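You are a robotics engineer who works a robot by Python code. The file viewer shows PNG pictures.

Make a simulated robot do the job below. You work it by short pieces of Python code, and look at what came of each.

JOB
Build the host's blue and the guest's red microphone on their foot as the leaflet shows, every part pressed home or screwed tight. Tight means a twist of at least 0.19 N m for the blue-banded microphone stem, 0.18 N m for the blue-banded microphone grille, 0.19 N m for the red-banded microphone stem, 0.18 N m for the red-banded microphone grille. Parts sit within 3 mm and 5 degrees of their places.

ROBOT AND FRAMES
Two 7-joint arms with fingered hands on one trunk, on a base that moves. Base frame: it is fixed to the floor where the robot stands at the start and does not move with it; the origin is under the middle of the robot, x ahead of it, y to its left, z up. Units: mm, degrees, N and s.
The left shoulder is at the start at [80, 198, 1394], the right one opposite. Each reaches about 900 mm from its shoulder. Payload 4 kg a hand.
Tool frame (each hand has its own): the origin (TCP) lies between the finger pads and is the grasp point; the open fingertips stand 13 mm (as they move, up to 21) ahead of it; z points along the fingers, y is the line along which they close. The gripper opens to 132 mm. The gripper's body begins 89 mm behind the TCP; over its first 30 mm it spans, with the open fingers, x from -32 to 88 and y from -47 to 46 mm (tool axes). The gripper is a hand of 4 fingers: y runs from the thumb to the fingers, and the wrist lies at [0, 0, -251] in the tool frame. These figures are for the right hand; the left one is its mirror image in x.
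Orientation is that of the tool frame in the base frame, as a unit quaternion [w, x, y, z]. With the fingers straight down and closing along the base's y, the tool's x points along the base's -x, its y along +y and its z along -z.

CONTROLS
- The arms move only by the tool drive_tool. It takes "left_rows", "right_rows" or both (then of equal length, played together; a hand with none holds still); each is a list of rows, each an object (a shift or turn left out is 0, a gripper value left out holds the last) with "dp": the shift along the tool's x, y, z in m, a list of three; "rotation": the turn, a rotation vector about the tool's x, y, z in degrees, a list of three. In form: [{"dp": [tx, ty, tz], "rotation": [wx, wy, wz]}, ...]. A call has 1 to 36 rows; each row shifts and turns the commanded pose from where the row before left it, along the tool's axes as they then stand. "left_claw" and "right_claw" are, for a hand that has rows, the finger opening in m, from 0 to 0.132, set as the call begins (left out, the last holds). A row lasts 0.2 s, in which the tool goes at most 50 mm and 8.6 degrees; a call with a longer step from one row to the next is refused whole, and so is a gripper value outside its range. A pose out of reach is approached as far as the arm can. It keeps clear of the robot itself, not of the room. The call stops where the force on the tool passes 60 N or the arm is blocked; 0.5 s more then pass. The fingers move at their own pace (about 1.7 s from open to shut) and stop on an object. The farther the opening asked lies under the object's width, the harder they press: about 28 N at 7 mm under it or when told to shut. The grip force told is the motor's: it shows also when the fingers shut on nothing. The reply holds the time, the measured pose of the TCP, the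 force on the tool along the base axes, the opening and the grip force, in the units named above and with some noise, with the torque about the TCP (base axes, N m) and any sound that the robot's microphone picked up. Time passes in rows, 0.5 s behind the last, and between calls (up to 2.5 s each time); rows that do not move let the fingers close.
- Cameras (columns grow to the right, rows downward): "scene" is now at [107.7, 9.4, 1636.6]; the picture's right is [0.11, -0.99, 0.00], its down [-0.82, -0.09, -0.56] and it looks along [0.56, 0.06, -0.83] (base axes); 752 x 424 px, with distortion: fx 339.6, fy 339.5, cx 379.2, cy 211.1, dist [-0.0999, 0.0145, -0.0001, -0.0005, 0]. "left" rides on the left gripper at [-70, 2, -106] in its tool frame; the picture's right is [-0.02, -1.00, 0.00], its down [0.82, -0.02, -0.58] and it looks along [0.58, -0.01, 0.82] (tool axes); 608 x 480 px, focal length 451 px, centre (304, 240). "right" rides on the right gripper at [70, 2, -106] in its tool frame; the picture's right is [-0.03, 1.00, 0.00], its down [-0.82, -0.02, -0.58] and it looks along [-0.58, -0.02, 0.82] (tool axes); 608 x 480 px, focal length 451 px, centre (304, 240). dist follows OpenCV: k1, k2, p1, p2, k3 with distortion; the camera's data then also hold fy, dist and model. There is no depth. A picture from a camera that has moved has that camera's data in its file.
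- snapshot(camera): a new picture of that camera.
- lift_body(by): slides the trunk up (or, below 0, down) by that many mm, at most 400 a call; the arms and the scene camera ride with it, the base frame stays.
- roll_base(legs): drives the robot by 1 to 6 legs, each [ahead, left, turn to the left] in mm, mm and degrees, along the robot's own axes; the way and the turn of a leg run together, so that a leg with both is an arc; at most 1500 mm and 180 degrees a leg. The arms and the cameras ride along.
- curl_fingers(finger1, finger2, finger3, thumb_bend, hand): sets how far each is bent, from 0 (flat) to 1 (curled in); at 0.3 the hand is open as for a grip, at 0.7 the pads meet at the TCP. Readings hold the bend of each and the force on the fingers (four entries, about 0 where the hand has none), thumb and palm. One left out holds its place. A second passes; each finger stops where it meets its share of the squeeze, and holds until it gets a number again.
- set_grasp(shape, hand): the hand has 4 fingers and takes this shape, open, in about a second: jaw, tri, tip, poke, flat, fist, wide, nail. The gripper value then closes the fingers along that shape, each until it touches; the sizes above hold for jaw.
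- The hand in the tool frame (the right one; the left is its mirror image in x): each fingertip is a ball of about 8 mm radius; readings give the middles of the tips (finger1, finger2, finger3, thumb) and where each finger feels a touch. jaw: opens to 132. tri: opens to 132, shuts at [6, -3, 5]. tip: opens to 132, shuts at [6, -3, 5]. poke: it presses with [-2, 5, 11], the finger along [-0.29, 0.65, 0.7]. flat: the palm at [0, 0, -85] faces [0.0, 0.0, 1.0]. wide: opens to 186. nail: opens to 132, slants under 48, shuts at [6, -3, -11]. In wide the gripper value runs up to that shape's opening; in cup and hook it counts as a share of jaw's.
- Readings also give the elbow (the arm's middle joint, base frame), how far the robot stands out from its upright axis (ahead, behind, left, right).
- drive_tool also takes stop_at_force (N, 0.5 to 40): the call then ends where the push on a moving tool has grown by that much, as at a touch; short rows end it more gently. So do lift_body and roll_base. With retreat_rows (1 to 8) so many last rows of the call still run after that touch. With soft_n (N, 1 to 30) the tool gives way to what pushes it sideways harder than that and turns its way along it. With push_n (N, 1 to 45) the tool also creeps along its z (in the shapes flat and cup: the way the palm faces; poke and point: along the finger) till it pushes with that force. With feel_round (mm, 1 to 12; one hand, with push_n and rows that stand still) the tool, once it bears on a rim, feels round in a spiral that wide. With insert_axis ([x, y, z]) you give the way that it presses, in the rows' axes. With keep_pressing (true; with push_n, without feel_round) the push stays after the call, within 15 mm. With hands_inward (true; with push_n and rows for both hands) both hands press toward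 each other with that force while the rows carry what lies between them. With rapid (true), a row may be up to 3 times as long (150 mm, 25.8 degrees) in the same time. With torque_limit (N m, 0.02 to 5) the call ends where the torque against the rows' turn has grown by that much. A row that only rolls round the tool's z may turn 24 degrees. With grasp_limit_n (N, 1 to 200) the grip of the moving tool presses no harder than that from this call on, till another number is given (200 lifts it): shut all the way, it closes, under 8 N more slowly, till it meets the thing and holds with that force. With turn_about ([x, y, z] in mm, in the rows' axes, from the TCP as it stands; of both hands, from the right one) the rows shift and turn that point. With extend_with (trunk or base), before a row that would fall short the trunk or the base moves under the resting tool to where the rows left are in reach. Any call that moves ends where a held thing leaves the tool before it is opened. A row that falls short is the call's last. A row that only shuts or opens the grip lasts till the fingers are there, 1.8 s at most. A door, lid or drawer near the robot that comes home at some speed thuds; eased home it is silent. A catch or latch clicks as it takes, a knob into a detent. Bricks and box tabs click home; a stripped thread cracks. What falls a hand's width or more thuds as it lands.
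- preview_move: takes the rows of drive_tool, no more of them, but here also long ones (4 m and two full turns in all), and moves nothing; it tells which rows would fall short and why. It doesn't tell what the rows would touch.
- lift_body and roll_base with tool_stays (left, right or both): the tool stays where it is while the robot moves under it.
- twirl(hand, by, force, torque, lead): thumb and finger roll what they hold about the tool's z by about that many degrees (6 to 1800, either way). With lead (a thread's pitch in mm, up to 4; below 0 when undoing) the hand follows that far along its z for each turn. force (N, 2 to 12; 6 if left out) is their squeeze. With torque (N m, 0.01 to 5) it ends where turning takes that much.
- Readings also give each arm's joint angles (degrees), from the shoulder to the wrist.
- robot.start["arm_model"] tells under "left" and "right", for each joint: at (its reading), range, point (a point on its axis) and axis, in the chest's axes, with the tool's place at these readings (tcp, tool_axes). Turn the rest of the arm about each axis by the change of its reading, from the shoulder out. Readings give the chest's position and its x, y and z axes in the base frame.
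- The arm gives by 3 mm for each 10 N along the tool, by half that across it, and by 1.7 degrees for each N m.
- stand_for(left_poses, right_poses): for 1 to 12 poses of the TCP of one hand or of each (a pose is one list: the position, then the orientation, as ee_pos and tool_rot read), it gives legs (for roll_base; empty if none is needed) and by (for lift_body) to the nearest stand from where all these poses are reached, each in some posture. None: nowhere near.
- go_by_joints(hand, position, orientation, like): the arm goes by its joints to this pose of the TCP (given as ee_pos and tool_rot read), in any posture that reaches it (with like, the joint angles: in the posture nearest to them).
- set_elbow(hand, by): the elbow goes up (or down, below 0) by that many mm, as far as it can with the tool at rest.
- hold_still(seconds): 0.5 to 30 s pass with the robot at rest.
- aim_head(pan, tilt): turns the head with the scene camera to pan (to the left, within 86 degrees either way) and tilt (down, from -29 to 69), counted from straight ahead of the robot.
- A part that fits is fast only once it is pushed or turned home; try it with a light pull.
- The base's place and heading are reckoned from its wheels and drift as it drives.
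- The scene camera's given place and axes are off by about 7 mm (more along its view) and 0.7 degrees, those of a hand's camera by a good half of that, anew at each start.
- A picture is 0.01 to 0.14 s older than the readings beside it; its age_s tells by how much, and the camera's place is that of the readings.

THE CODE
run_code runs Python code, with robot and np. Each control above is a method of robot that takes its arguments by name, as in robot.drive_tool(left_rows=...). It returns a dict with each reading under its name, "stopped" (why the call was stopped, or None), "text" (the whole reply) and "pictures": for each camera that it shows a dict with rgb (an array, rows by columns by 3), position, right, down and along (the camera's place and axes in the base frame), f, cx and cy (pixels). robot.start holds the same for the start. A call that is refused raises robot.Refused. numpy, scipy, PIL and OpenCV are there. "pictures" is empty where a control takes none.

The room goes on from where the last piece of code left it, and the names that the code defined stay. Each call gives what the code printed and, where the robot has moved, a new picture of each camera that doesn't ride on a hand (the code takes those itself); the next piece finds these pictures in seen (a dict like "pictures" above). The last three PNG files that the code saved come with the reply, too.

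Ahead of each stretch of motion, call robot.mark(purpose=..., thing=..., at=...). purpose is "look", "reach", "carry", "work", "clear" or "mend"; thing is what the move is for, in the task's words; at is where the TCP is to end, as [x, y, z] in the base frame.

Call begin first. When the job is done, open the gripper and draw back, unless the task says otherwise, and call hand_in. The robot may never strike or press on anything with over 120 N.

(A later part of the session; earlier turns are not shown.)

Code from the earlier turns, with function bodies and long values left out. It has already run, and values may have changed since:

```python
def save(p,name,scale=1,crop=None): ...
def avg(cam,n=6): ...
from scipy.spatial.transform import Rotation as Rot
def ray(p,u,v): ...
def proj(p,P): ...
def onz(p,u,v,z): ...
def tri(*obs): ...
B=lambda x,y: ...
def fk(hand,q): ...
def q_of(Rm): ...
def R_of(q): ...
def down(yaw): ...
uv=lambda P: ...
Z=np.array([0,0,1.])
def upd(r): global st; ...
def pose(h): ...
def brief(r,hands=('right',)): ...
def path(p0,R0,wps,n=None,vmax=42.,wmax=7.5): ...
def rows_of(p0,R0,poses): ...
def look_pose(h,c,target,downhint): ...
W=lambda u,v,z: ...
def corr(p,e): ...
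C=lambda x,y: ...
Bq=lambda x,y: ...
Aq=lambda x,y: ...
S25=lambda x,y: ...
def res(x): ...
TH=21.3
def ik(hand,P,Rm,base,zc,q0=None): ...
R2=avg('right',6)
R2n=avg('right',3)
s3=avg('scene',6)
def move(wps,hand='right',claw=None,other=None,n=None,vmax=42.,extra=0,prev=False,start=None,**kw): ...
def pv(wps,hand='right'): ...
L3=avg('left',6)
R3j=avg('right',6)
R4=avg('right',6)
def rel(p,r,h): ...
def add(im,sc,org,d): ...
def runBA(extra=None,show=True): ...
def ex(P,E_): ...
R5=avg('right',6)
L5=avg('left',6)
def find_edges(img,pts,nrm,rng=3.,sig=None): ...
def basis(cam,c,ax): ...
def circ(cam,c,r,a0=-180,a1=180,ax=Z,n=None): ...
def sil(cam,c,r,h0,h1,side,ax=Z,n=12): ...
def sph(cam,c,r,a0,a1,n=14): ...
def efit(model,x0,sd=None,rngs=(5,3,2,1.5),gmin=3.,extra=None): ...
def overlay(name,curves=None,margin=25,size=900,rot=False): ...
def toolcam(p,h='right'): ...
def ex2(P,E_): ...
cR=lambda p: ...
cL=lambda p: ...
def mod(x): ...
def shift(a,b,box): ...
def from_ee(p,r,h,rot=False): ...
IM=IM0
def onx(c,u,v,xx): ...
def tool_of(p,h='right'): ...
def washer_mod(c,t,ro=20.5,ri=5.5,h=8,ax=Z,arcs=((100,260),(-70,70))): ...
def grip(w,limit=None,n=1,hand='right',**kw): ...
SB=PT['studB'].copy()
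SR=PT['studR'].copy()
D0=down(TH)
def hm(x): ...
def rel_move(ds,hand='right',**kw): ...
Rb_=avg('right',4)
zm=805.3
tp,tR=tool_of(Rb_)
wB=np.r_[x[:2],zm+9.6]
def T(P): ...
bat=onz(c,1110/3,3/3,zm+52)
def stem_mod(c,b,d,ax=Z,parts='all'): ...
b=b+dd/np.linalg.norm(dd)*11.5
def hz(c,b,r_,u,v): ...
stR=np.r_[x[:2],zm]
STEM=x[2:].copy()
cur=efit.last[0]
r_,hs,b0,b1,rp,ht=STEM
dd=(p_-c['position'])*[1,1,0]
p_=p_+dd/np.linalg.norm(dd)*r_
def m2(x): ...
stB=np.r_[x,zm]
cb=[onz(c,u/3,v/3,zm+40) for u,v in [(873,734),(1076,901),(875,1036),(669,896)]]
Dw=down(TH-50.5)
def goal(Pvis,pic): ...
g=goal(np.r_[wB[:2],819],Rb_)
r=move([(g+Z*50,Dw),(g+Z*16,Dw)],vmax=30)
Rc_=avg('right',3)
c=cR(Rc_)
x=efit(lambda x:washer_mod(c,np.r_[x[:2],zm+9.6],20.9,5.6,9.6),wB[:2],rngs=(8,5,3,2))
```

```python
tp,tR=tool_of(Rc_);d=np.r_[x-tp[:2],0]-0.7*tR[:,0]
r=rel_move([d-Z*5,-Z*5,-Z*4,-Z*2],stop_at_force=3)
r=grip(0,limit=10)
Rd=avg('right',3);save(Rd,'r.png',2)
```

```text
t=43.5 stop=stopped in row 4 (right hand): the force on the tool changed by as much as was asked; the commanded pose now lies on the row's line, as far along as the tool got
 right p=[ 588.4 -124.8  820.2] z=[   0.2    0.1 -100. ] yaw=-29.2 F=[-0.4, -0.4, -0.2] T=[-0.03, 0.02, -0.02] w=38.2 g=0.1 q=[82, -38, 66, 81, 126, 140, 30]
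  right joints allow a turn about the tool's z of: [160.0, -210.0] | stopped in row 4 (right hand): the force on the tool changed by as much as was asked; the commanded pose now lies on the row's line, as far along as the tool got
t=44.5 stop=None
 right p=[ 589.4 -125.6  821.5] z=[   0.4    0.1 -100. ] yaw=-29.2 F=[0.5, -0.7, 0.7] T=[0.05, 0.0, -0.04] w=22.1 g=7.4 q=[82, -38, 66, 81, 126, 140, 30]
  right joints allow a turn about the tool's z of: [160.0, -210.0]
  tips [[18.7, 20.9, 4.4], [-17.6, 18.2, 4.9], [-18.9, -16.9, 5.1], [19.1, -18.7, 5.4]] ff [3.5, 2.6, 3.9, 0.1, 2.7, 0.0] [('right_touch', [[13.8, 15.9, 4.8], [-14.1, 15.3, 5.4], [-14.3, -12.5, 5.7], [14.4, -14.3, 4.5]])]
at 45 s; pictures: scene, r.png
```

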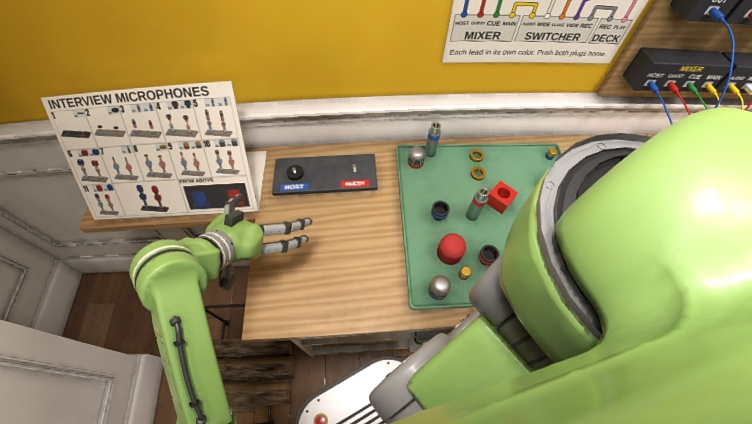

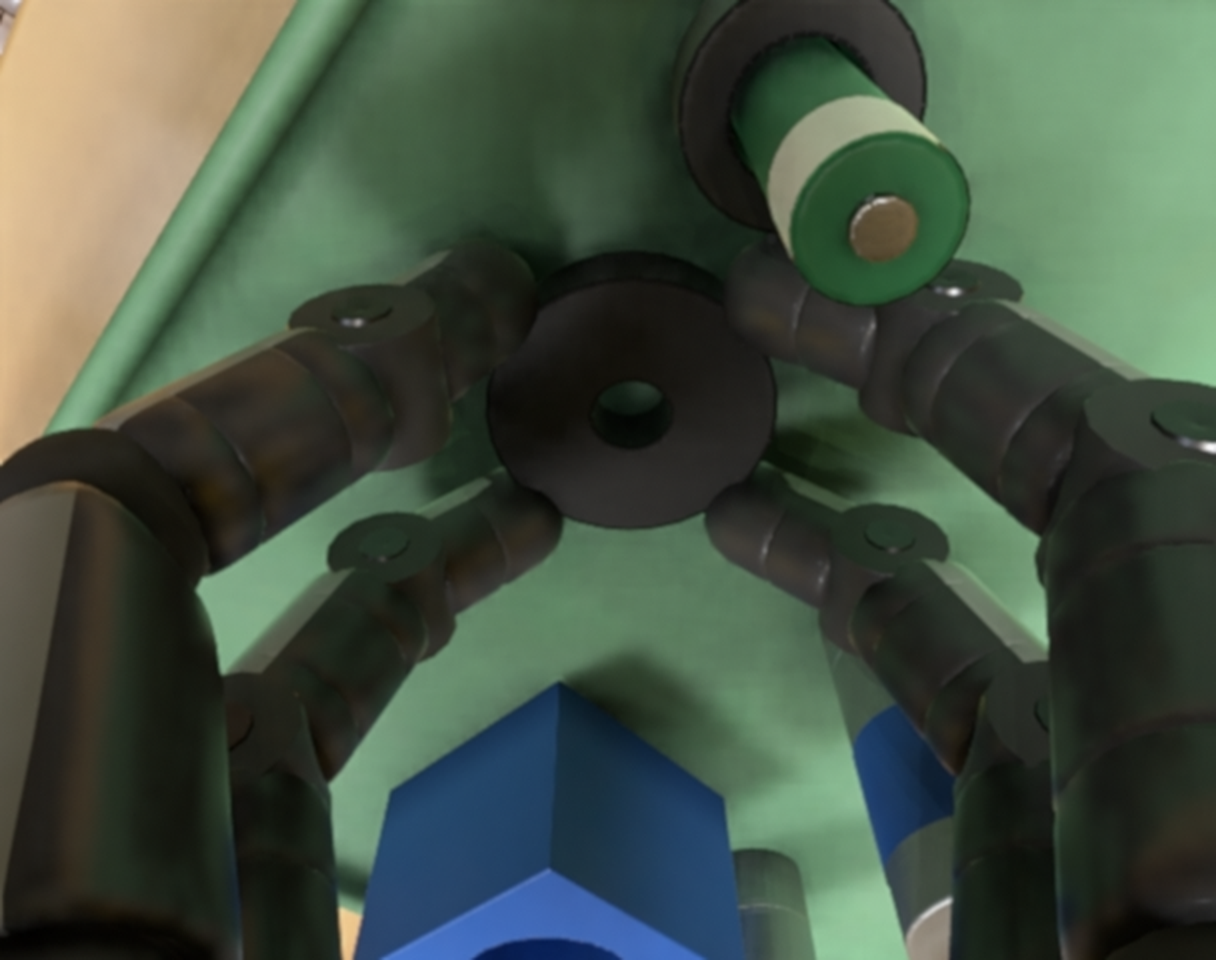

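```python
robot.mark(purpose='carry',thing='washer onto the GUEST stud',at=[*SR[:2],830])
p,Rm=pose('right')
wps=[(p+Z*25,Rm),(p+Z*85,Rm),(W(560,-325,935),down(TH-46)),(W(665,-285,945),down(TH-36)),(W(760,-100,943),down(TH-12)),(W(808,40,895),D0),(W(815,80.5,860),D0)]
r=move(wps,extra=2,vmax=40)
Ra=avg('right',4);La=avg('left',4);save(Ra,'r.png',2);save(La,'l.png',5,(100,80,340,240));print(r['right_fingertips'])
def held_washer(pic):
    c=cR(pic);tp,tR=tool_of(pic)
    def hm(x):
        t=x[:3]
        return [(c,circ(c,t,20.9,165,195,n=6)),(c,circ(c,t,20.9,80,115,n=7)),(c,circ(c,t,20.9,-115,-80,n=7)),(c,circ(c,t-Z*9.6,20.9,-25,25,n=8)),(c,circ(c,t,5.6,-60,60,n=8)),(c,circ(c,t,5.6,110,250,n=10)),(c,circ(c,t-Z*9.6,5.6,140,220,n=8))]
    x=efit(hm,tp+[0,0,-5],rngs=(6,4,3,2),gmin=1);print(uv(x),tR.T@(x-tp),efit.q);return x
xw=held_washer(Ra)
```

```text
t=49.0 stop=None
 right p=[729.  372.1 857.6] z=[  -0.4    0.1 -100. ] yaw=21.3 F=[-0.1, 0.7, 0.4] T=[0.02, 0.0, 0.0] w=22.0 g=10.2 q=[7, 11, 53, 40, 132, 132, 60]
  right joints allow a turn about the tool's z of: [120.0, -240.0]
[[18.2, 19.4, 3.8], [-18.2, 18.1, 4.3], [-17.7, -15.3, 4.9], [18.7, -17.1, 4.6]]
[816.64  82.39 852.72] [-0.65  0.96  5.51] n=53/54 med=0.16 in=0.79
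at 49 s; pictures: scene, r.png, l.png
```

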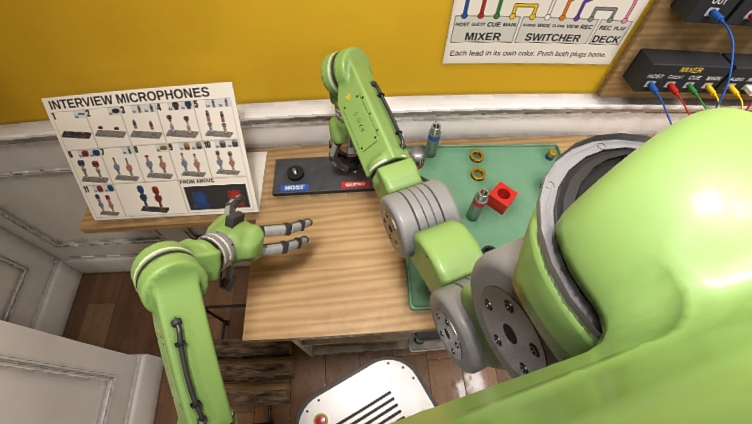

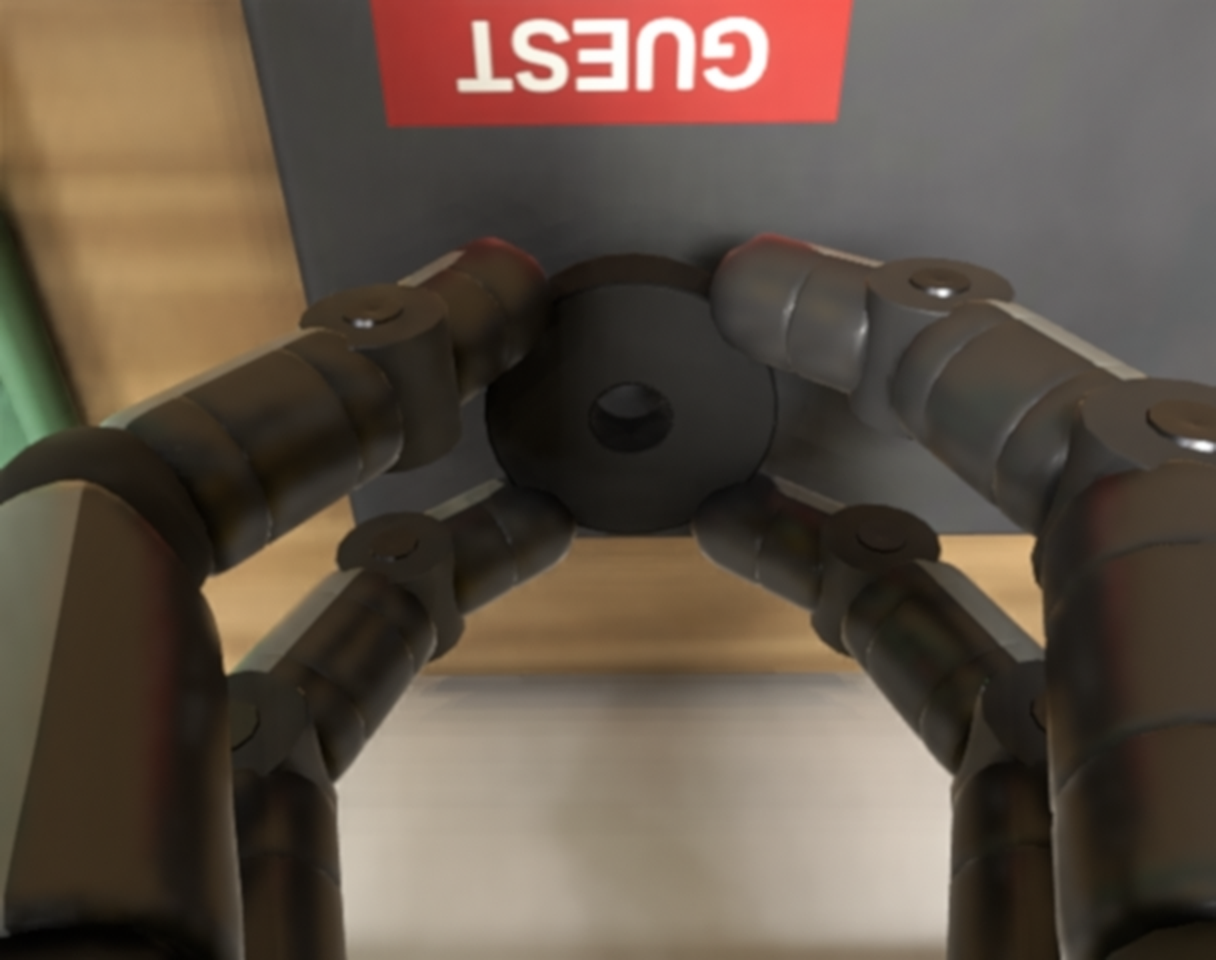

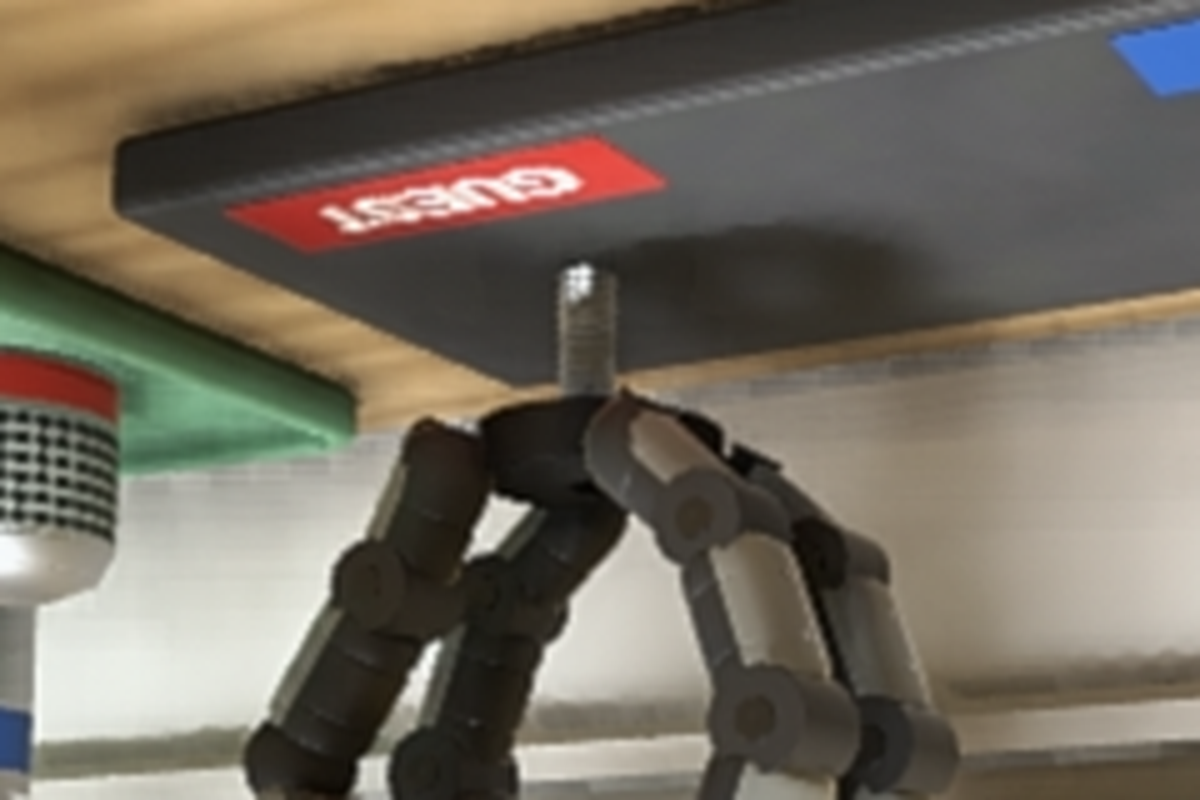

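```python
def seg(a,b,n=12,m=.08): 
    t=np.linspace(m,1-m,n);return np.array(a)+np.outer(t,np.array(b)-np.array(a))
def FA(psi): return Rot.from_euler('z',psi,degrees=True).as_matrix()
def label(c,o,psi,FD,edges='nflr'):
    Rf=FA(psi);P=lambda a,b:o+Rf@[a,b,0.1];f,n_,w=-FD[0],-FD[1],FD[2]
    d={'n':seg(P(n_,-w),P(n_,w)),'f':seg(P(f,-w),P(f,w)),'l':seg(P(n_,w),P(f,w),8),'r':seg(P(n_,-w),P(f,-w),8)}
    return [(c,d[k]) for k in edges]
cA=cR(IM['Ra'][1]);c3=cR(R3j);c2=cR(R2n);cl5=cL(L5)
def fm(x):
    psi,f,n_,w,hs,rs,far=x[:7];FD=(f,n_,w);o=[]
    oA,o3,o2=x[7:10],x[10:13],x[13:16];Rf=FA(psi)
    o+=label(cA,oA,psi,FD)+[(cA,circ(cA,oA+Z*hs,rs,100,260,n=14)),(cA,seg(oA+Rf@[far,-25,-.5],oA+Rf@[far,25,-.5]))]
    o+=label(c3,o3,psi,FD)+[(c3,circ(c3,o3+Z*hs,rs,100,260,n=10)),(c3,circ(c3,o3,rs,-50,50,n=6)),(c3,seg(o3+Rf@[far,-45,-.5],o3+Rf@[far,110,-.5]))]
    o+=label(c2,o2,psi,FD)+label(c2,o2-Rf[:,1]*150,psi,FD)+[(c2,circ(c2,o2+Z*hs,rs,100,260,n=10)),(c2,circ(c2,o2,rs,-50,50,n=6))]
    return o
b_,r_0=SB-Z*21.7,SR-Z*21.7
x=efit(fm,[20.5,29.5,50,35,22,4.8,52.3,*(b_+[-1,1,0]),*r_0,*b_],sd=[1,2,2,1,2,.5,2]+[2]*9,rngs=(7,4,3,2,1.5));print(x,efit.q);overlay('a.png')
FOOT=x[:7].copy();PSI=x[0]
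```

```text
[ 20.48  30.19  50.27  35.24  22.11   4.28  54.24 678.22 511.5  813.48 731.65 370.04 813.14 678.52 510.67 815.06] n=227/230 med=0.16 in=0.90
at 49 s; pictures: a.png
```

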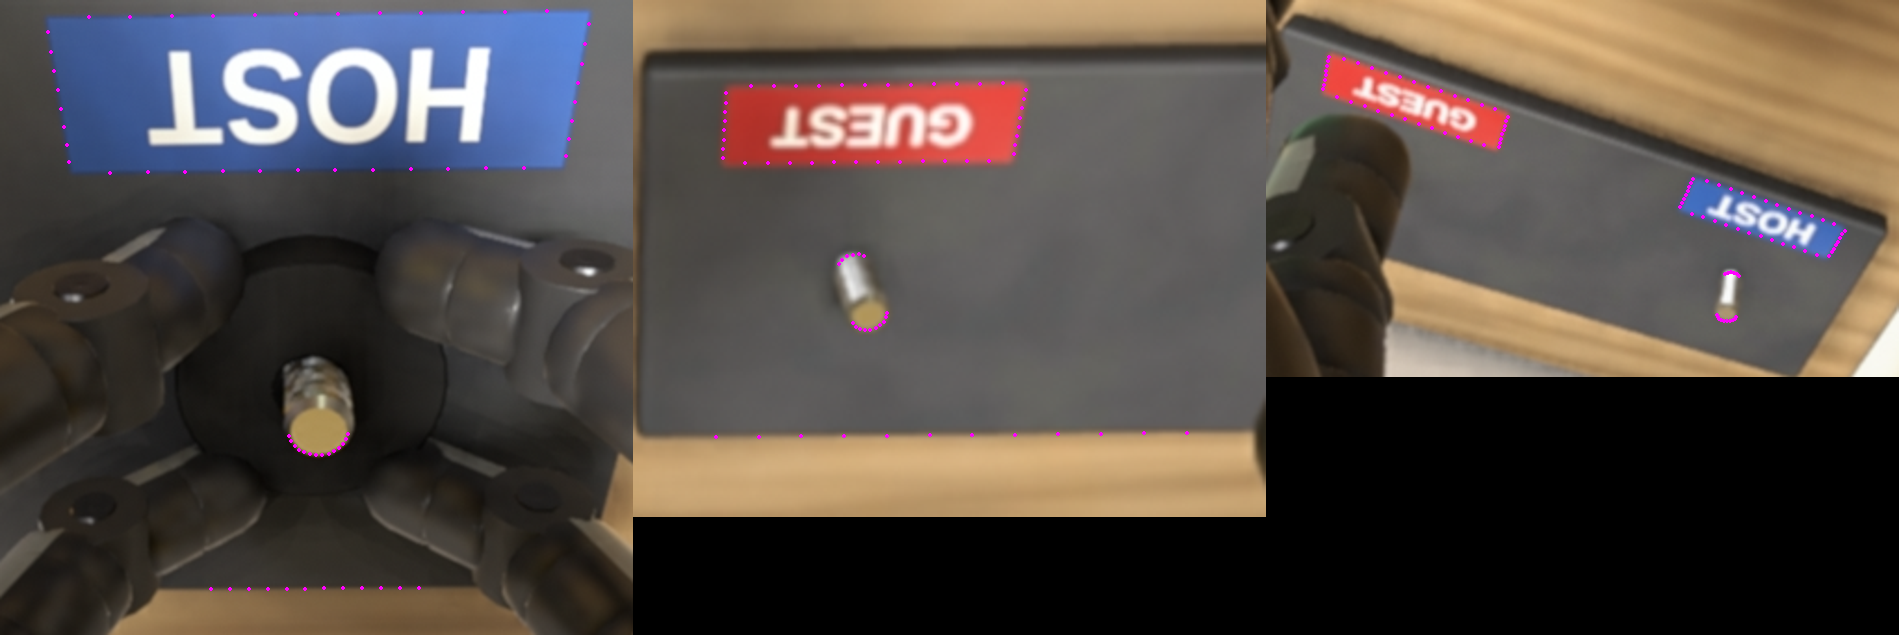

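```python
FD=(30.0,50.0,35.05)
def stud_by_label(pic,S,edges='flr',far=(),side=None):
    c=cR(pic)
    def m(x):
        o=label(c,x[:3],x[3],FD,edges);Rf=FA(x[3])
        for a,b in far: o.append((c,seg(x[:3]+Rf@[53.9,a,-.5],x[:3]+Rf@[53.9,b,-.5],8)))
        return o
    x=efit(m,[*S[:2],814,PSI],sd=[5,5,3,.5],rngs=(8,5,3,2,1.5));print('stud',uv(x[:3]),x[3],efit.q);return x[:3]
s=stud_by_label(Ra,SR,far=[(-50,-42),(62,75)]);overlay('a.png',size=600)
d=(s-xw)*[1,1,0];print('offset',uv(d),'gap',xw[2]-9.6-s[2])
```

```text
stud [815.44  80.02 815.22] 20.55046470382079 n=32/44 med=0.10 in=0.97
offset [-1.2  -2.38 -0.  ] gap 27.89970011663206
at 49 s; pictures: a.png
```

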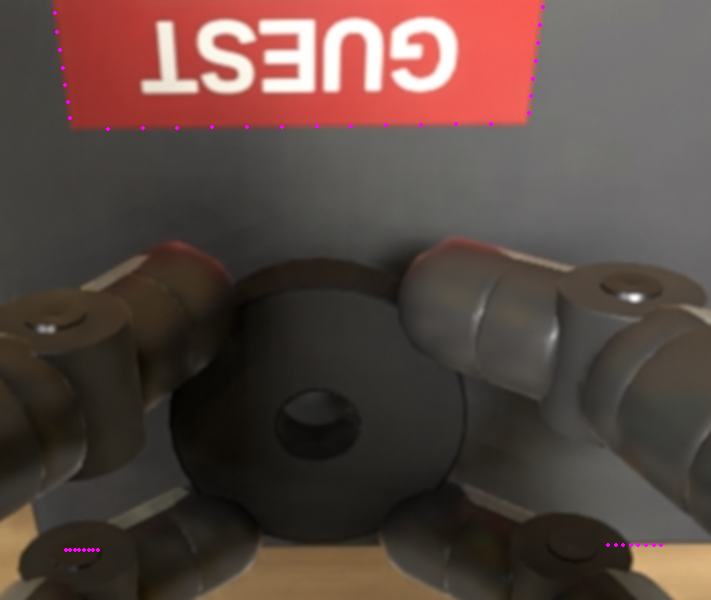

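```python
r=rel_move([d-Z*1.5,-Z*2.5]+[-Z*4]*6+[-Z*2],stop_at_force=4)
La=avg('left',4);save(La,'l.png',5,(100,80,340,240));Ra=avg('right',3);save(Ra,'r.png',2)
```

```text
t=51.5 stop=stopped in row 9 (right hand): the force on the tool changed by as much as was asked; the commanded pose now lies on the row's line, as far along as the tool got
 right p=[730.5 370.2 829.9] z=[  -0.2   -0.  -100. ] yaw=21.3 F=[0.2, 0.2, 0.5] T=[-0.01, 0.0, -0.07] w=22.1 g=9.9 q=[7, 11, 49, 42, 135, 127, 62]
  right joints allow a turn about the tool's z of: [120.0, -240.0] | stopped in row 9 (right hand): the force on the tool changed by as much as was asked; the commanded pose now lies on the row's line, as far along as the tool got
at 52 s; pictures: scene, l.png, r.png
```

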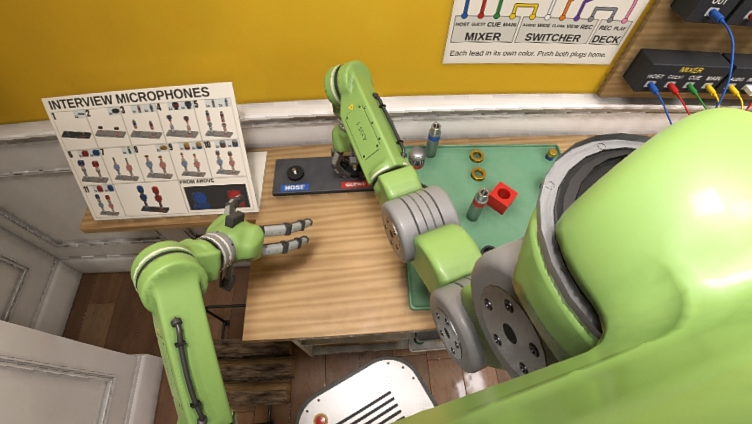

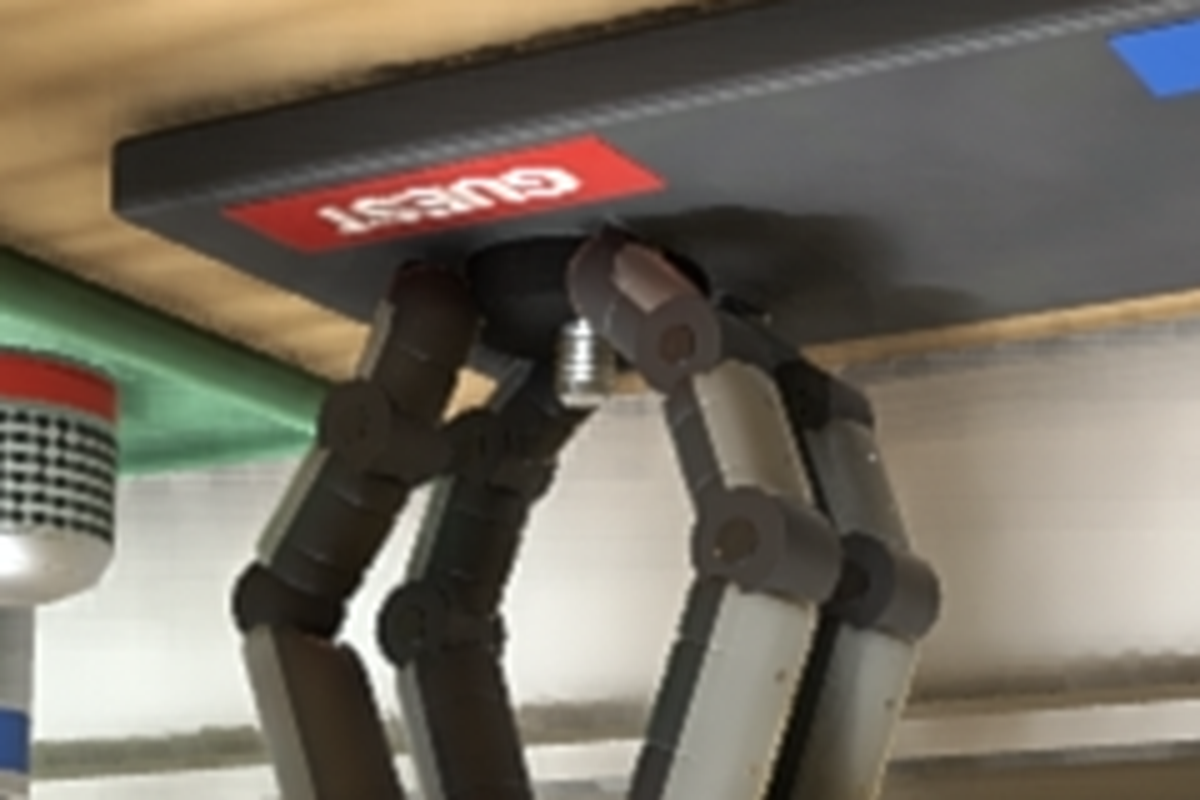

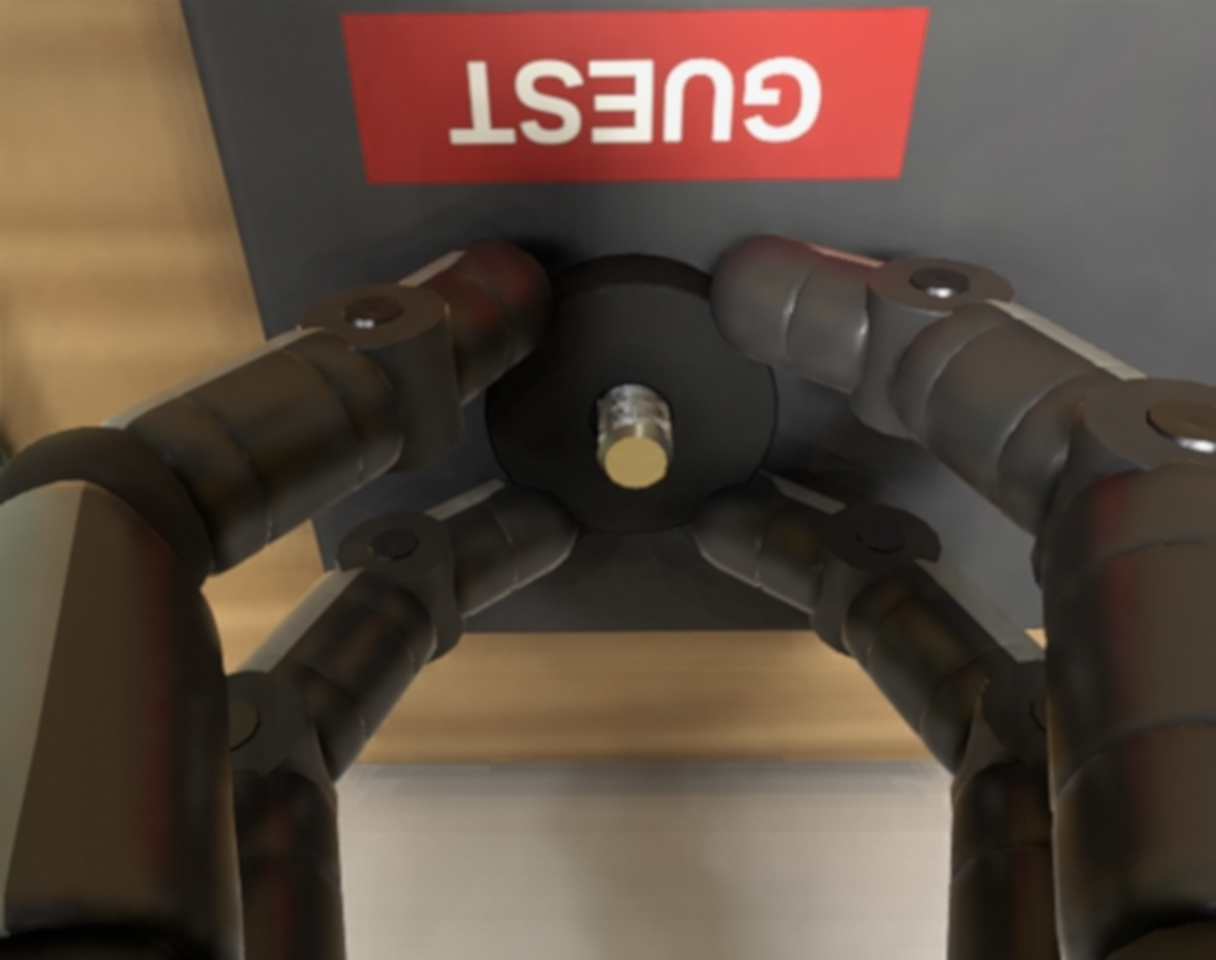

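```python
Uf,Vf=FA(PSI)[:,0],FA(PSI)[:,1]
def line_uz(obs):
    A_=[];b_=[]
    for c,u,v in obs:
        o,d=ray(c,u,v);o2=np.array([(o-SR)@Uf,o[2]]);d2=np.array([d@Uf,d[2]]);n_=np.array([-d2[1],d2[0]])/np.linalg.norm(d2);A_.append(n_);b_.append(n_@o2)
    s=np.linalg.lstsq(np.array(A_),np.array(b_),rcond=None)[0];return s,np.array(A_)@s-b_
c3,c4,c5,l5,l3=cR(R3j),cR(R4),cR(R5),cL(L5),cL(L3)
print('table back',line_uz([(c3,300,877/3),(c4,300,629/3),(c5,300,914/3),(l5,300,437/3)]))
print('yellow/rail top',line_uz([(c3,300,1291/3),(c4,300,1045/3),(l5,300,829/3),(l3,300,345/2)]))
print('white front',line_uz([(c3,300,1160/3),(c4,300,875/3),(c5,300,1418/3),(l5,300,780/3)]))
print('white front2',line_uz([(c3,300,1137/3),(c4,300,852/3),(l5,300,775/3),(l3,300,297/2)]))
print('rail low',line_uz([(c3,300,1055/3),(c4,300,800/3),(c5,300,1232/3),(l5,300,665/3)]))
c2=cR(R2)
for nm,P in [('leaf front',onz(c2,1098/3,795/3,803)),('rear',onz(c2,867/3,1132/3,802))]: print(nm,(P-SB)@Uf,(P-SB)@Vf)
save(s3,'a.png',8,(215,110,330,260))
```

```text
table back (array([115.64, 796.13]), array([-0.78,  0.31,  0.4 ,  0.1 ]))
yellow/rail top (array([134.52, 936.76]), array([ 1.12, -0.01,  1.22, -2.25]))
white front (array([100.47, 918.54]), array([-1.35, -0.79,  3.19, -1.23]))
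white front2 (array([ 93.02, 921.07]), array([ 1.8 ,  0.16,  2.51, -4.27]))
rail low (array([111.62, 878.3 ]), array([ 1.25, -1.38,  0.65, -0.63]))
leaf front -97.07876995474226 85.8305393976483
rear 94.48877941457178 84.89013060503993
at 52 s; pictures: a.png
```

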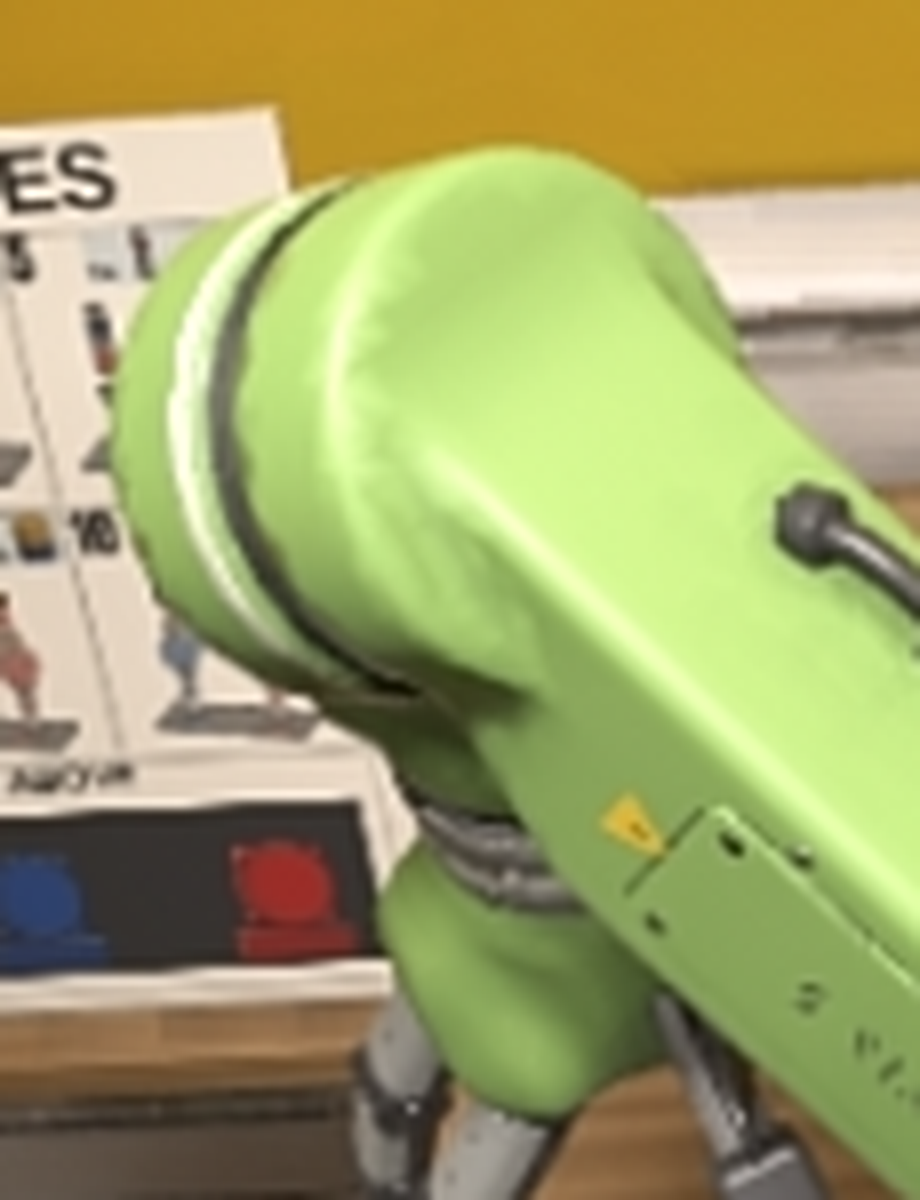

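```python
robot.mark(purpose='clear',thing='washer on the GUEST stud')
r=grip(38)
def tcp_for(axis_pt,yaw,off=18.):
    """TCP so that tool point (off,0,5) lies at axis_pt"""
    Rm=down(yaw);return np.array(axis_pt,float)-Rm@[off,0,5],Rm
stB=W(573.5,-339.5,zm)
gp,gR=tcp_for(stB+Z*48,TH+60)
robot.mark(purpose='reach',thing='blue-banded stem',at=gp.tolist())
p,_=pose('right')
wps=[(p+Z*42,D0),(W(790,-10,915),down(TH+8)),(W(750,-130,945),down(TH+25)),(W(660,-285,942),down(TH+48)),(gp+Z*52,gR)]
r=move(wps,extra=2)
Ra=avg('right',4);La=avg('left',4);save(Ra,'r.png',3);save(La,'l.png',4,(100,40,500,240));Lw=La
```

```text
t=53.0 stop=None
 right p=[730.4 369.8 830.3] z=[  -0.2    0.2 -100. ] yaw=21.3 F=[-0.8, -0.5, 1.6] T=[0.04, 0.0, 0.0] w=39.2 g=0.1 q=[7, 11, 49, 42, 135, 127, 62]
  right joints allow a turn about the tool's z of: [120.0, -240.0]
  tips [[17.1, 27.2, 5.7], [-17.6, 26.5, 4.1], [-17.9, -30.5, 5.1], [17.6, -26.7, 5.2]] ff [0.0, 1.0, 0.6, 0.0, 0.0, 0.0] [('right_touch', [None, [-18.9, 27.2, 14.4], [-19.2, -31.1, 14.0], None])]
t=56.6 stop=None
 right p=[659.  -92.  910.8] z=[   0.1   -0.4 -100. ] yaw=81.3 F=[-0.4, 0.5, -1.0] T=[-0.03, 0.02, 0.01] w=37.3 g=0.1 q=[70, -38, 96, 56, 120, 148, -76]
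  right joints allow a turn about the tool's z of: [260.0, -90.0]
at 57 s; pictures: scene, r.png, l.png
```

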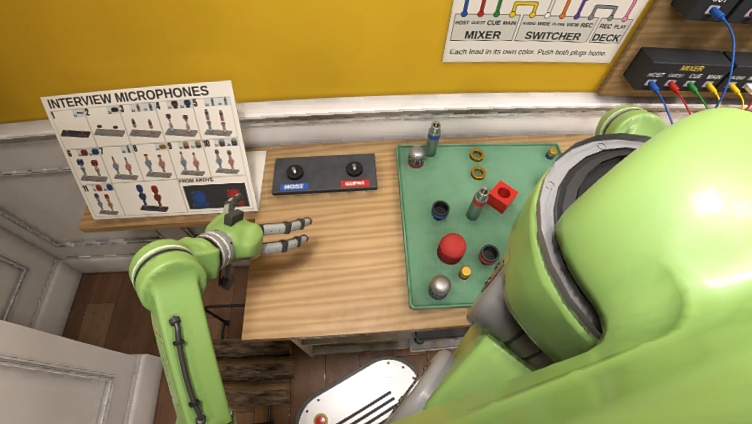

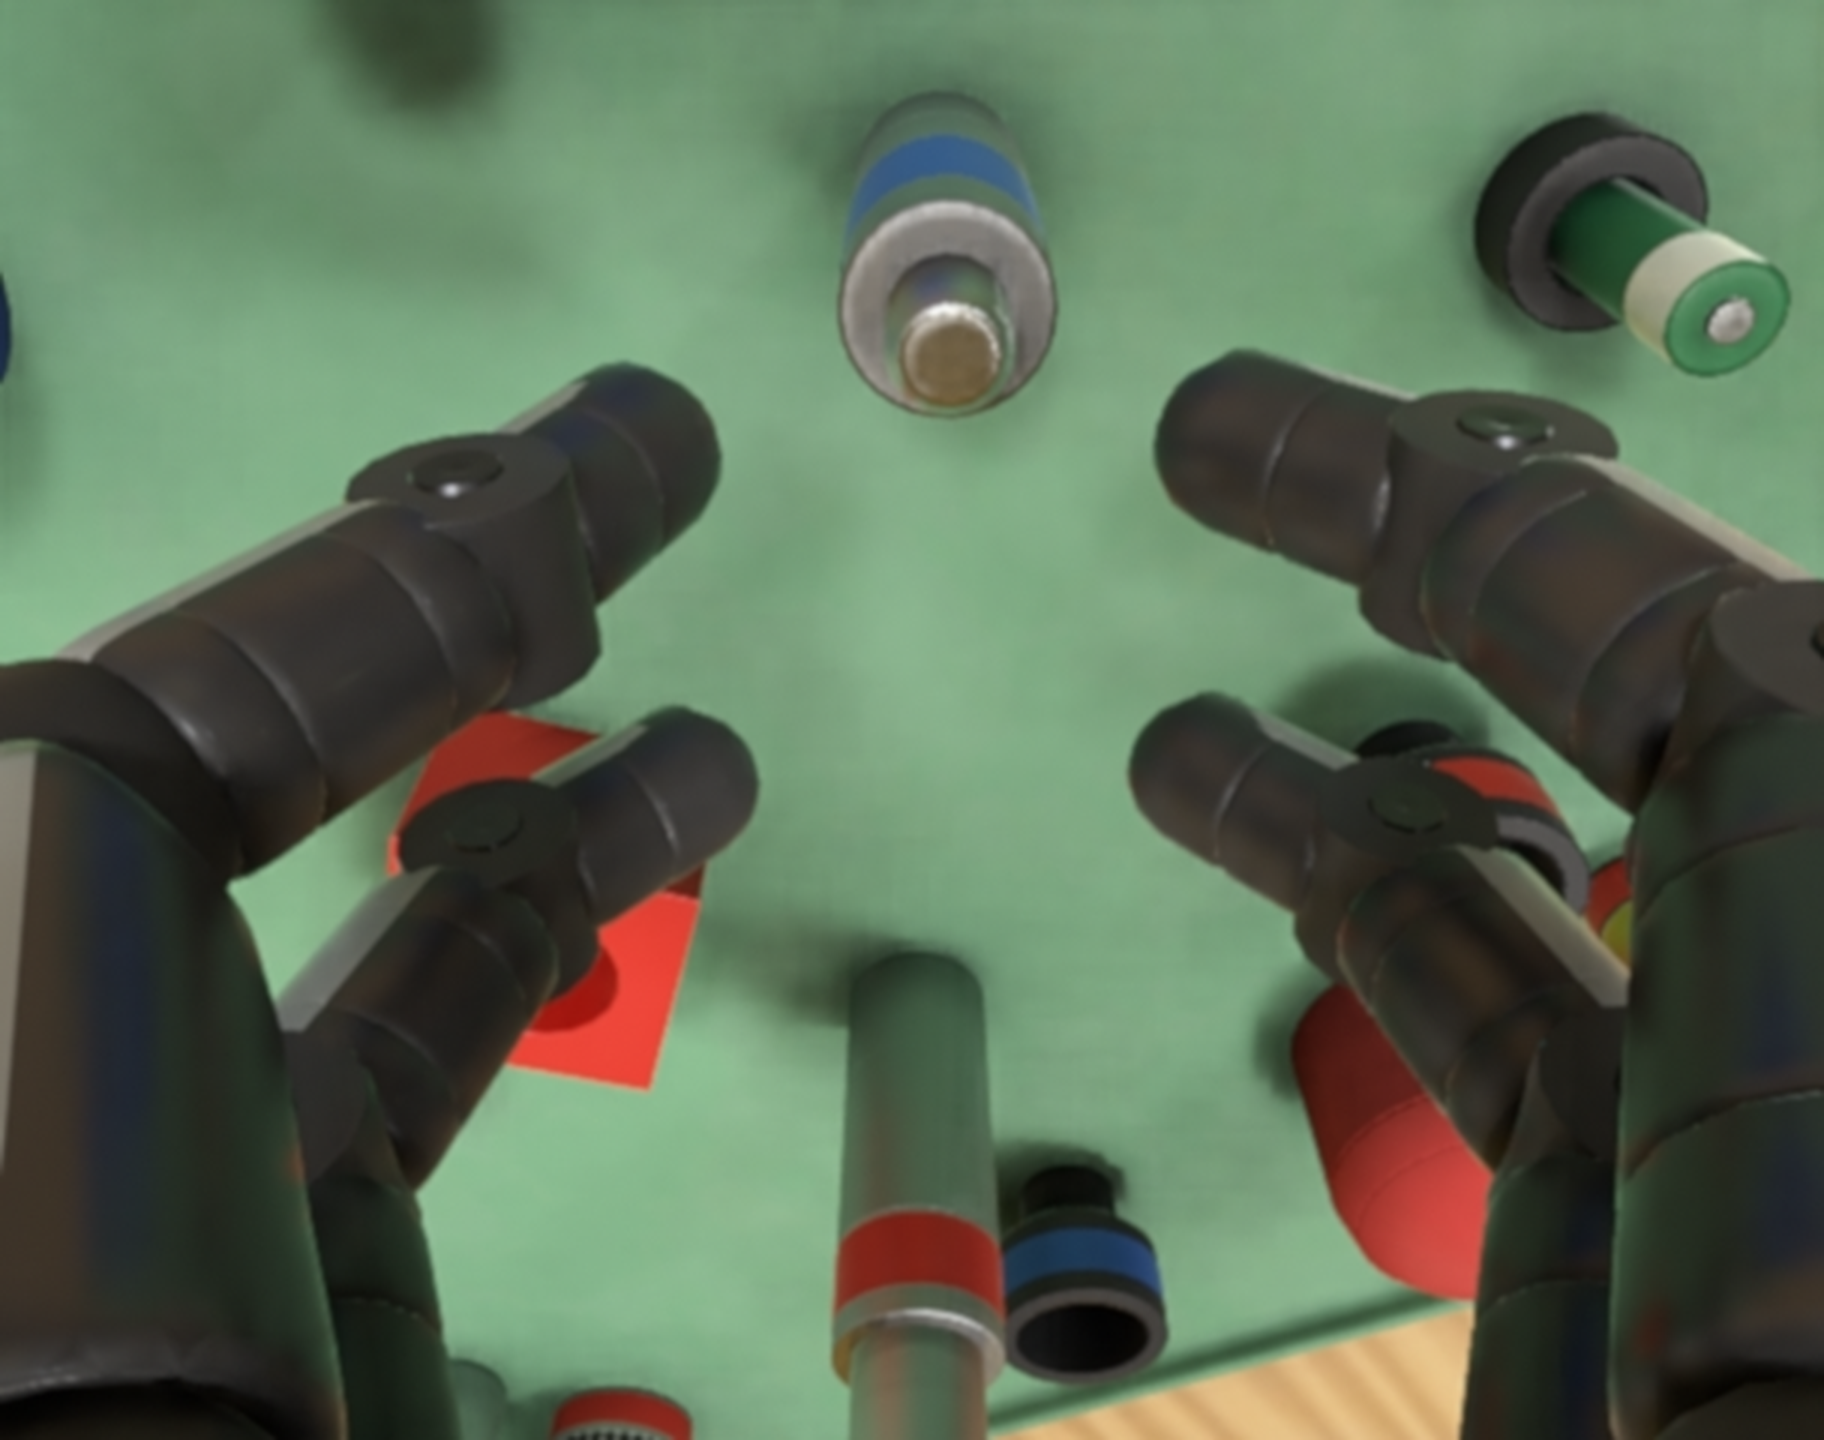

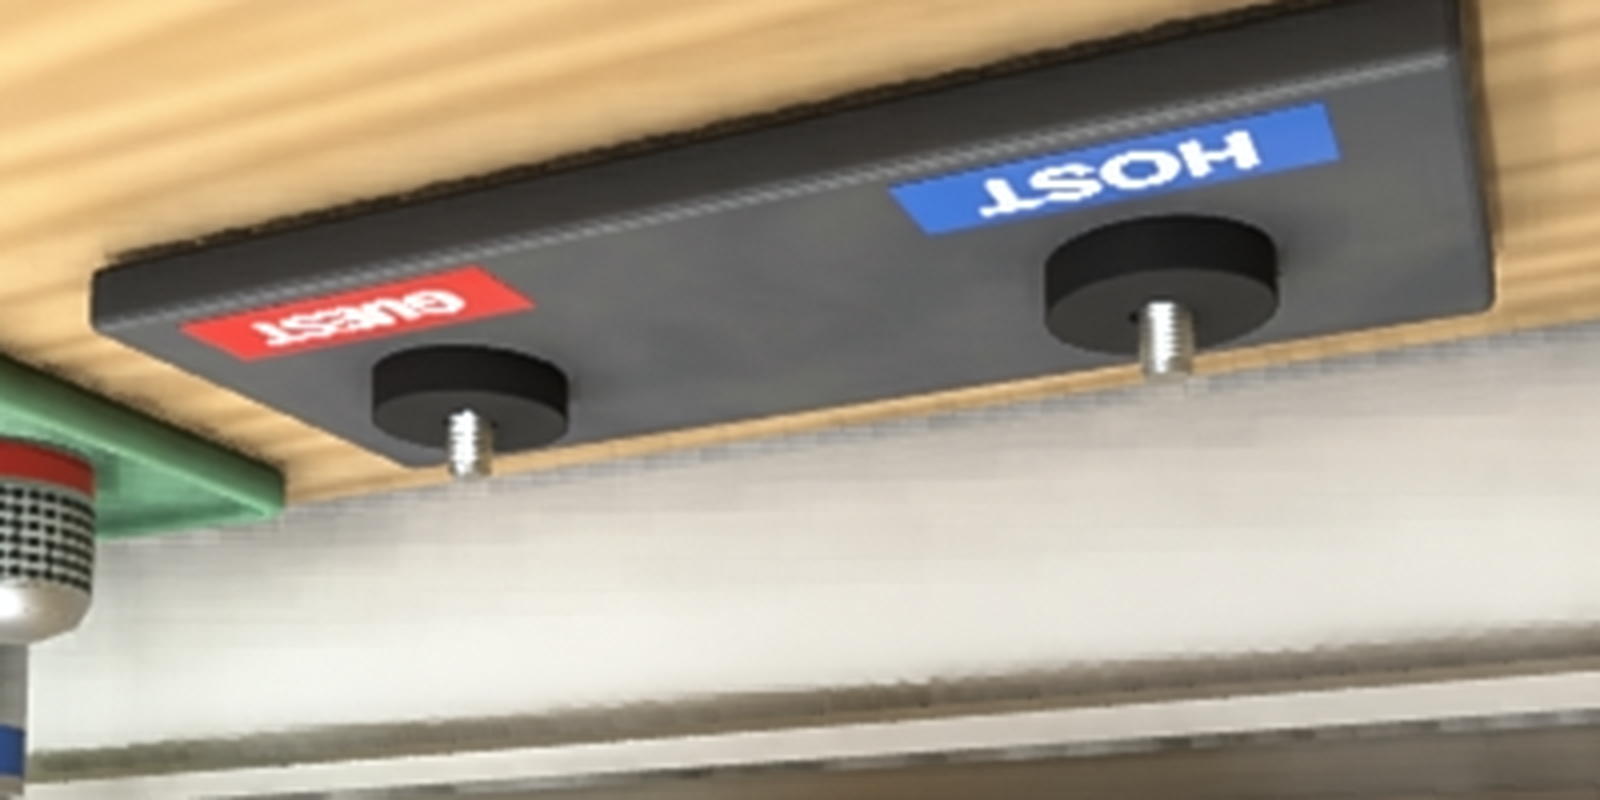

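```python
Rs1=Ra;c=cR(Ra);tp,tR=tool_of(Ra)
def stem2(c,b,d,ax=Z,base=True):
    r_,hs,b0,b1=d
    o=[(c,circ(c,b+ax*b0,r_,-60,60,ax=ax)),(c,circ(c,b+ax*b1,r_,-60,60,ax=ax)),(c,circ(c,b+ax*hs,r_,85,150,ax=ax)),(c,circ(c,b+ax*hs,r_,-150,-85,ax=ax)),(c,circ(c,b+ax*(hs+.3),r_-.3,-50,50,ax=ax))]
    if base: o.append((c,circ(c,b,r_,-50,50,ax=ax)))
    return o
x=efit(lambda x:stem2(c,np.r_[x[:2],zm],x[2:]),[*stB[:2],12.3,60,29.7,49.2],sd=[3,3,.3,.5,1,1],rngs=(6,4,2,1.5));print(x,efit.q,tR.T@(np.r_[x[:2],zm]-tp));overlay('a.png',size=700)
stB=np.r_[x[:2],zm];STM=x[2:].copy()
gp,gR=tcp_for(stB+Z*47,TH+60);g=goal(gp,Ra)
r=move([(g,gR)],vmax=20,extra=1)
Ra=avg('right',4);c=cR(Ra);tp,tR=tool_of(Ra)
x=efit(lambda x:stem2(c,x,STM),stB,sd=[3,3,1.5],rngs=(6,4,2,1.5));print(x,efit.q,tR.T@(x-tp));overlay('b.png',size=700,margin=70)
```

```text
[ 656.27 -107.26   12.53   58.66   28.51   48.48] n=80/80 med=0.15 in=0.91 [ 15.33   2.04 105.68]
t=57.8 stop=None
 right p=[659.4 -87.4 858.7] z=[  -0.    -0.6 -100. ] yaw=81.2 F=[-0.3, -0.3, -0.3] T=[0.0, 0.01, 0.02] w=37.3 g=0.1 q=[70, -35, 81, 63, 125, 141, -70]
  right joints allow a turn about the tool's z of: [260.0, -110.0]
[ 657.03 -107.98  804.98] n=79/80 med=0.22 in=0.94 [18.56  1.08 52.53]
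at 58 s; pictures: scene, a.png, b.png
```

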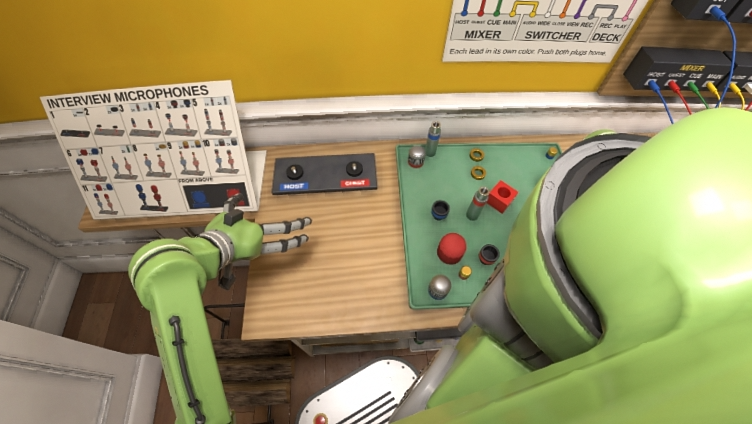

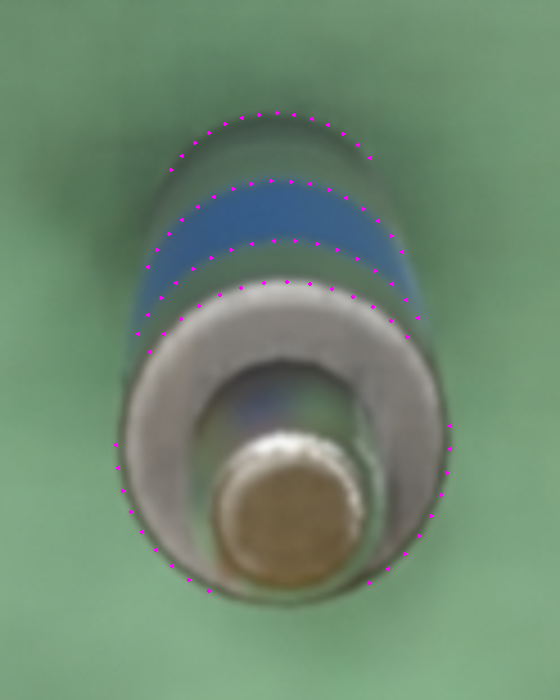

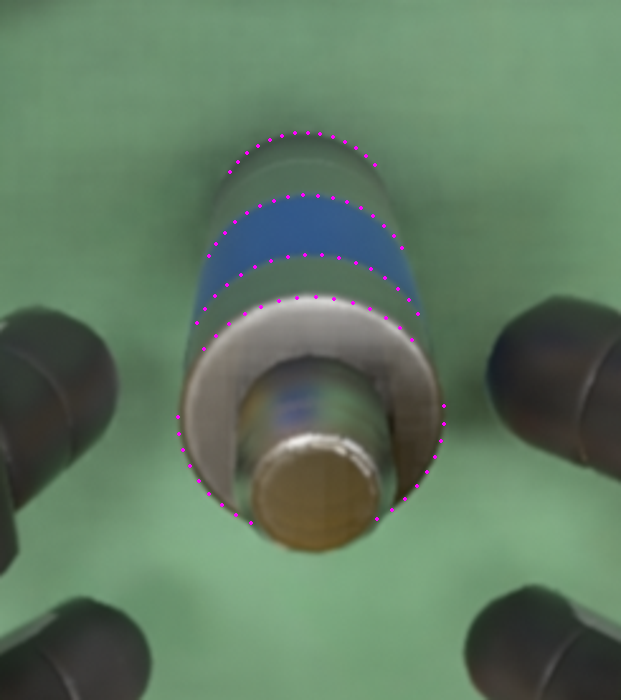

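```python
r=upd(robot.drive_tool(right_rows=[{'dp':[0.0005,0.0007,0]},{'dp':[0,0,0]},{'dp':[0,0,0]},{'dp':[0,0,0]},{'dp':[0,0,0]}],right_claw=0.0,grasp_limit_n=200));brief(r);print(r['right_fingertips'],r['right_finger forces'],r.get('right_touch'))
Ra=avg('right',4);save(Ra,'r.png',2)
```

```text
t=59.9 stop=None
 right p=[658.  -88.9 857.6] z=[  -0.    -0.6 -100. ] yaw=81.2 F=[-0.5, 0.1, -0.6] T=[0.04, -0.06, 0.0] w=13.4 g=27.6 q=[70, -35, 82, 63, 125, 141, -70]
  right joints allow a turn about the tool's z of: [260.0, -110.0]
[[18.3, 17.7, 3.9], [-18.0, 4.7, 3.7], [-18.3, -4.1, 3.7], [17.8, -15.5, 4.4]] [24.1, 0.0, 0.1, 0.0, 23.7, 0.0] [[19.7, 14.0, 4.0], None, None, [18.3, -11.6, 4.1]]
at 60 s; pictures: scene, r.png
```

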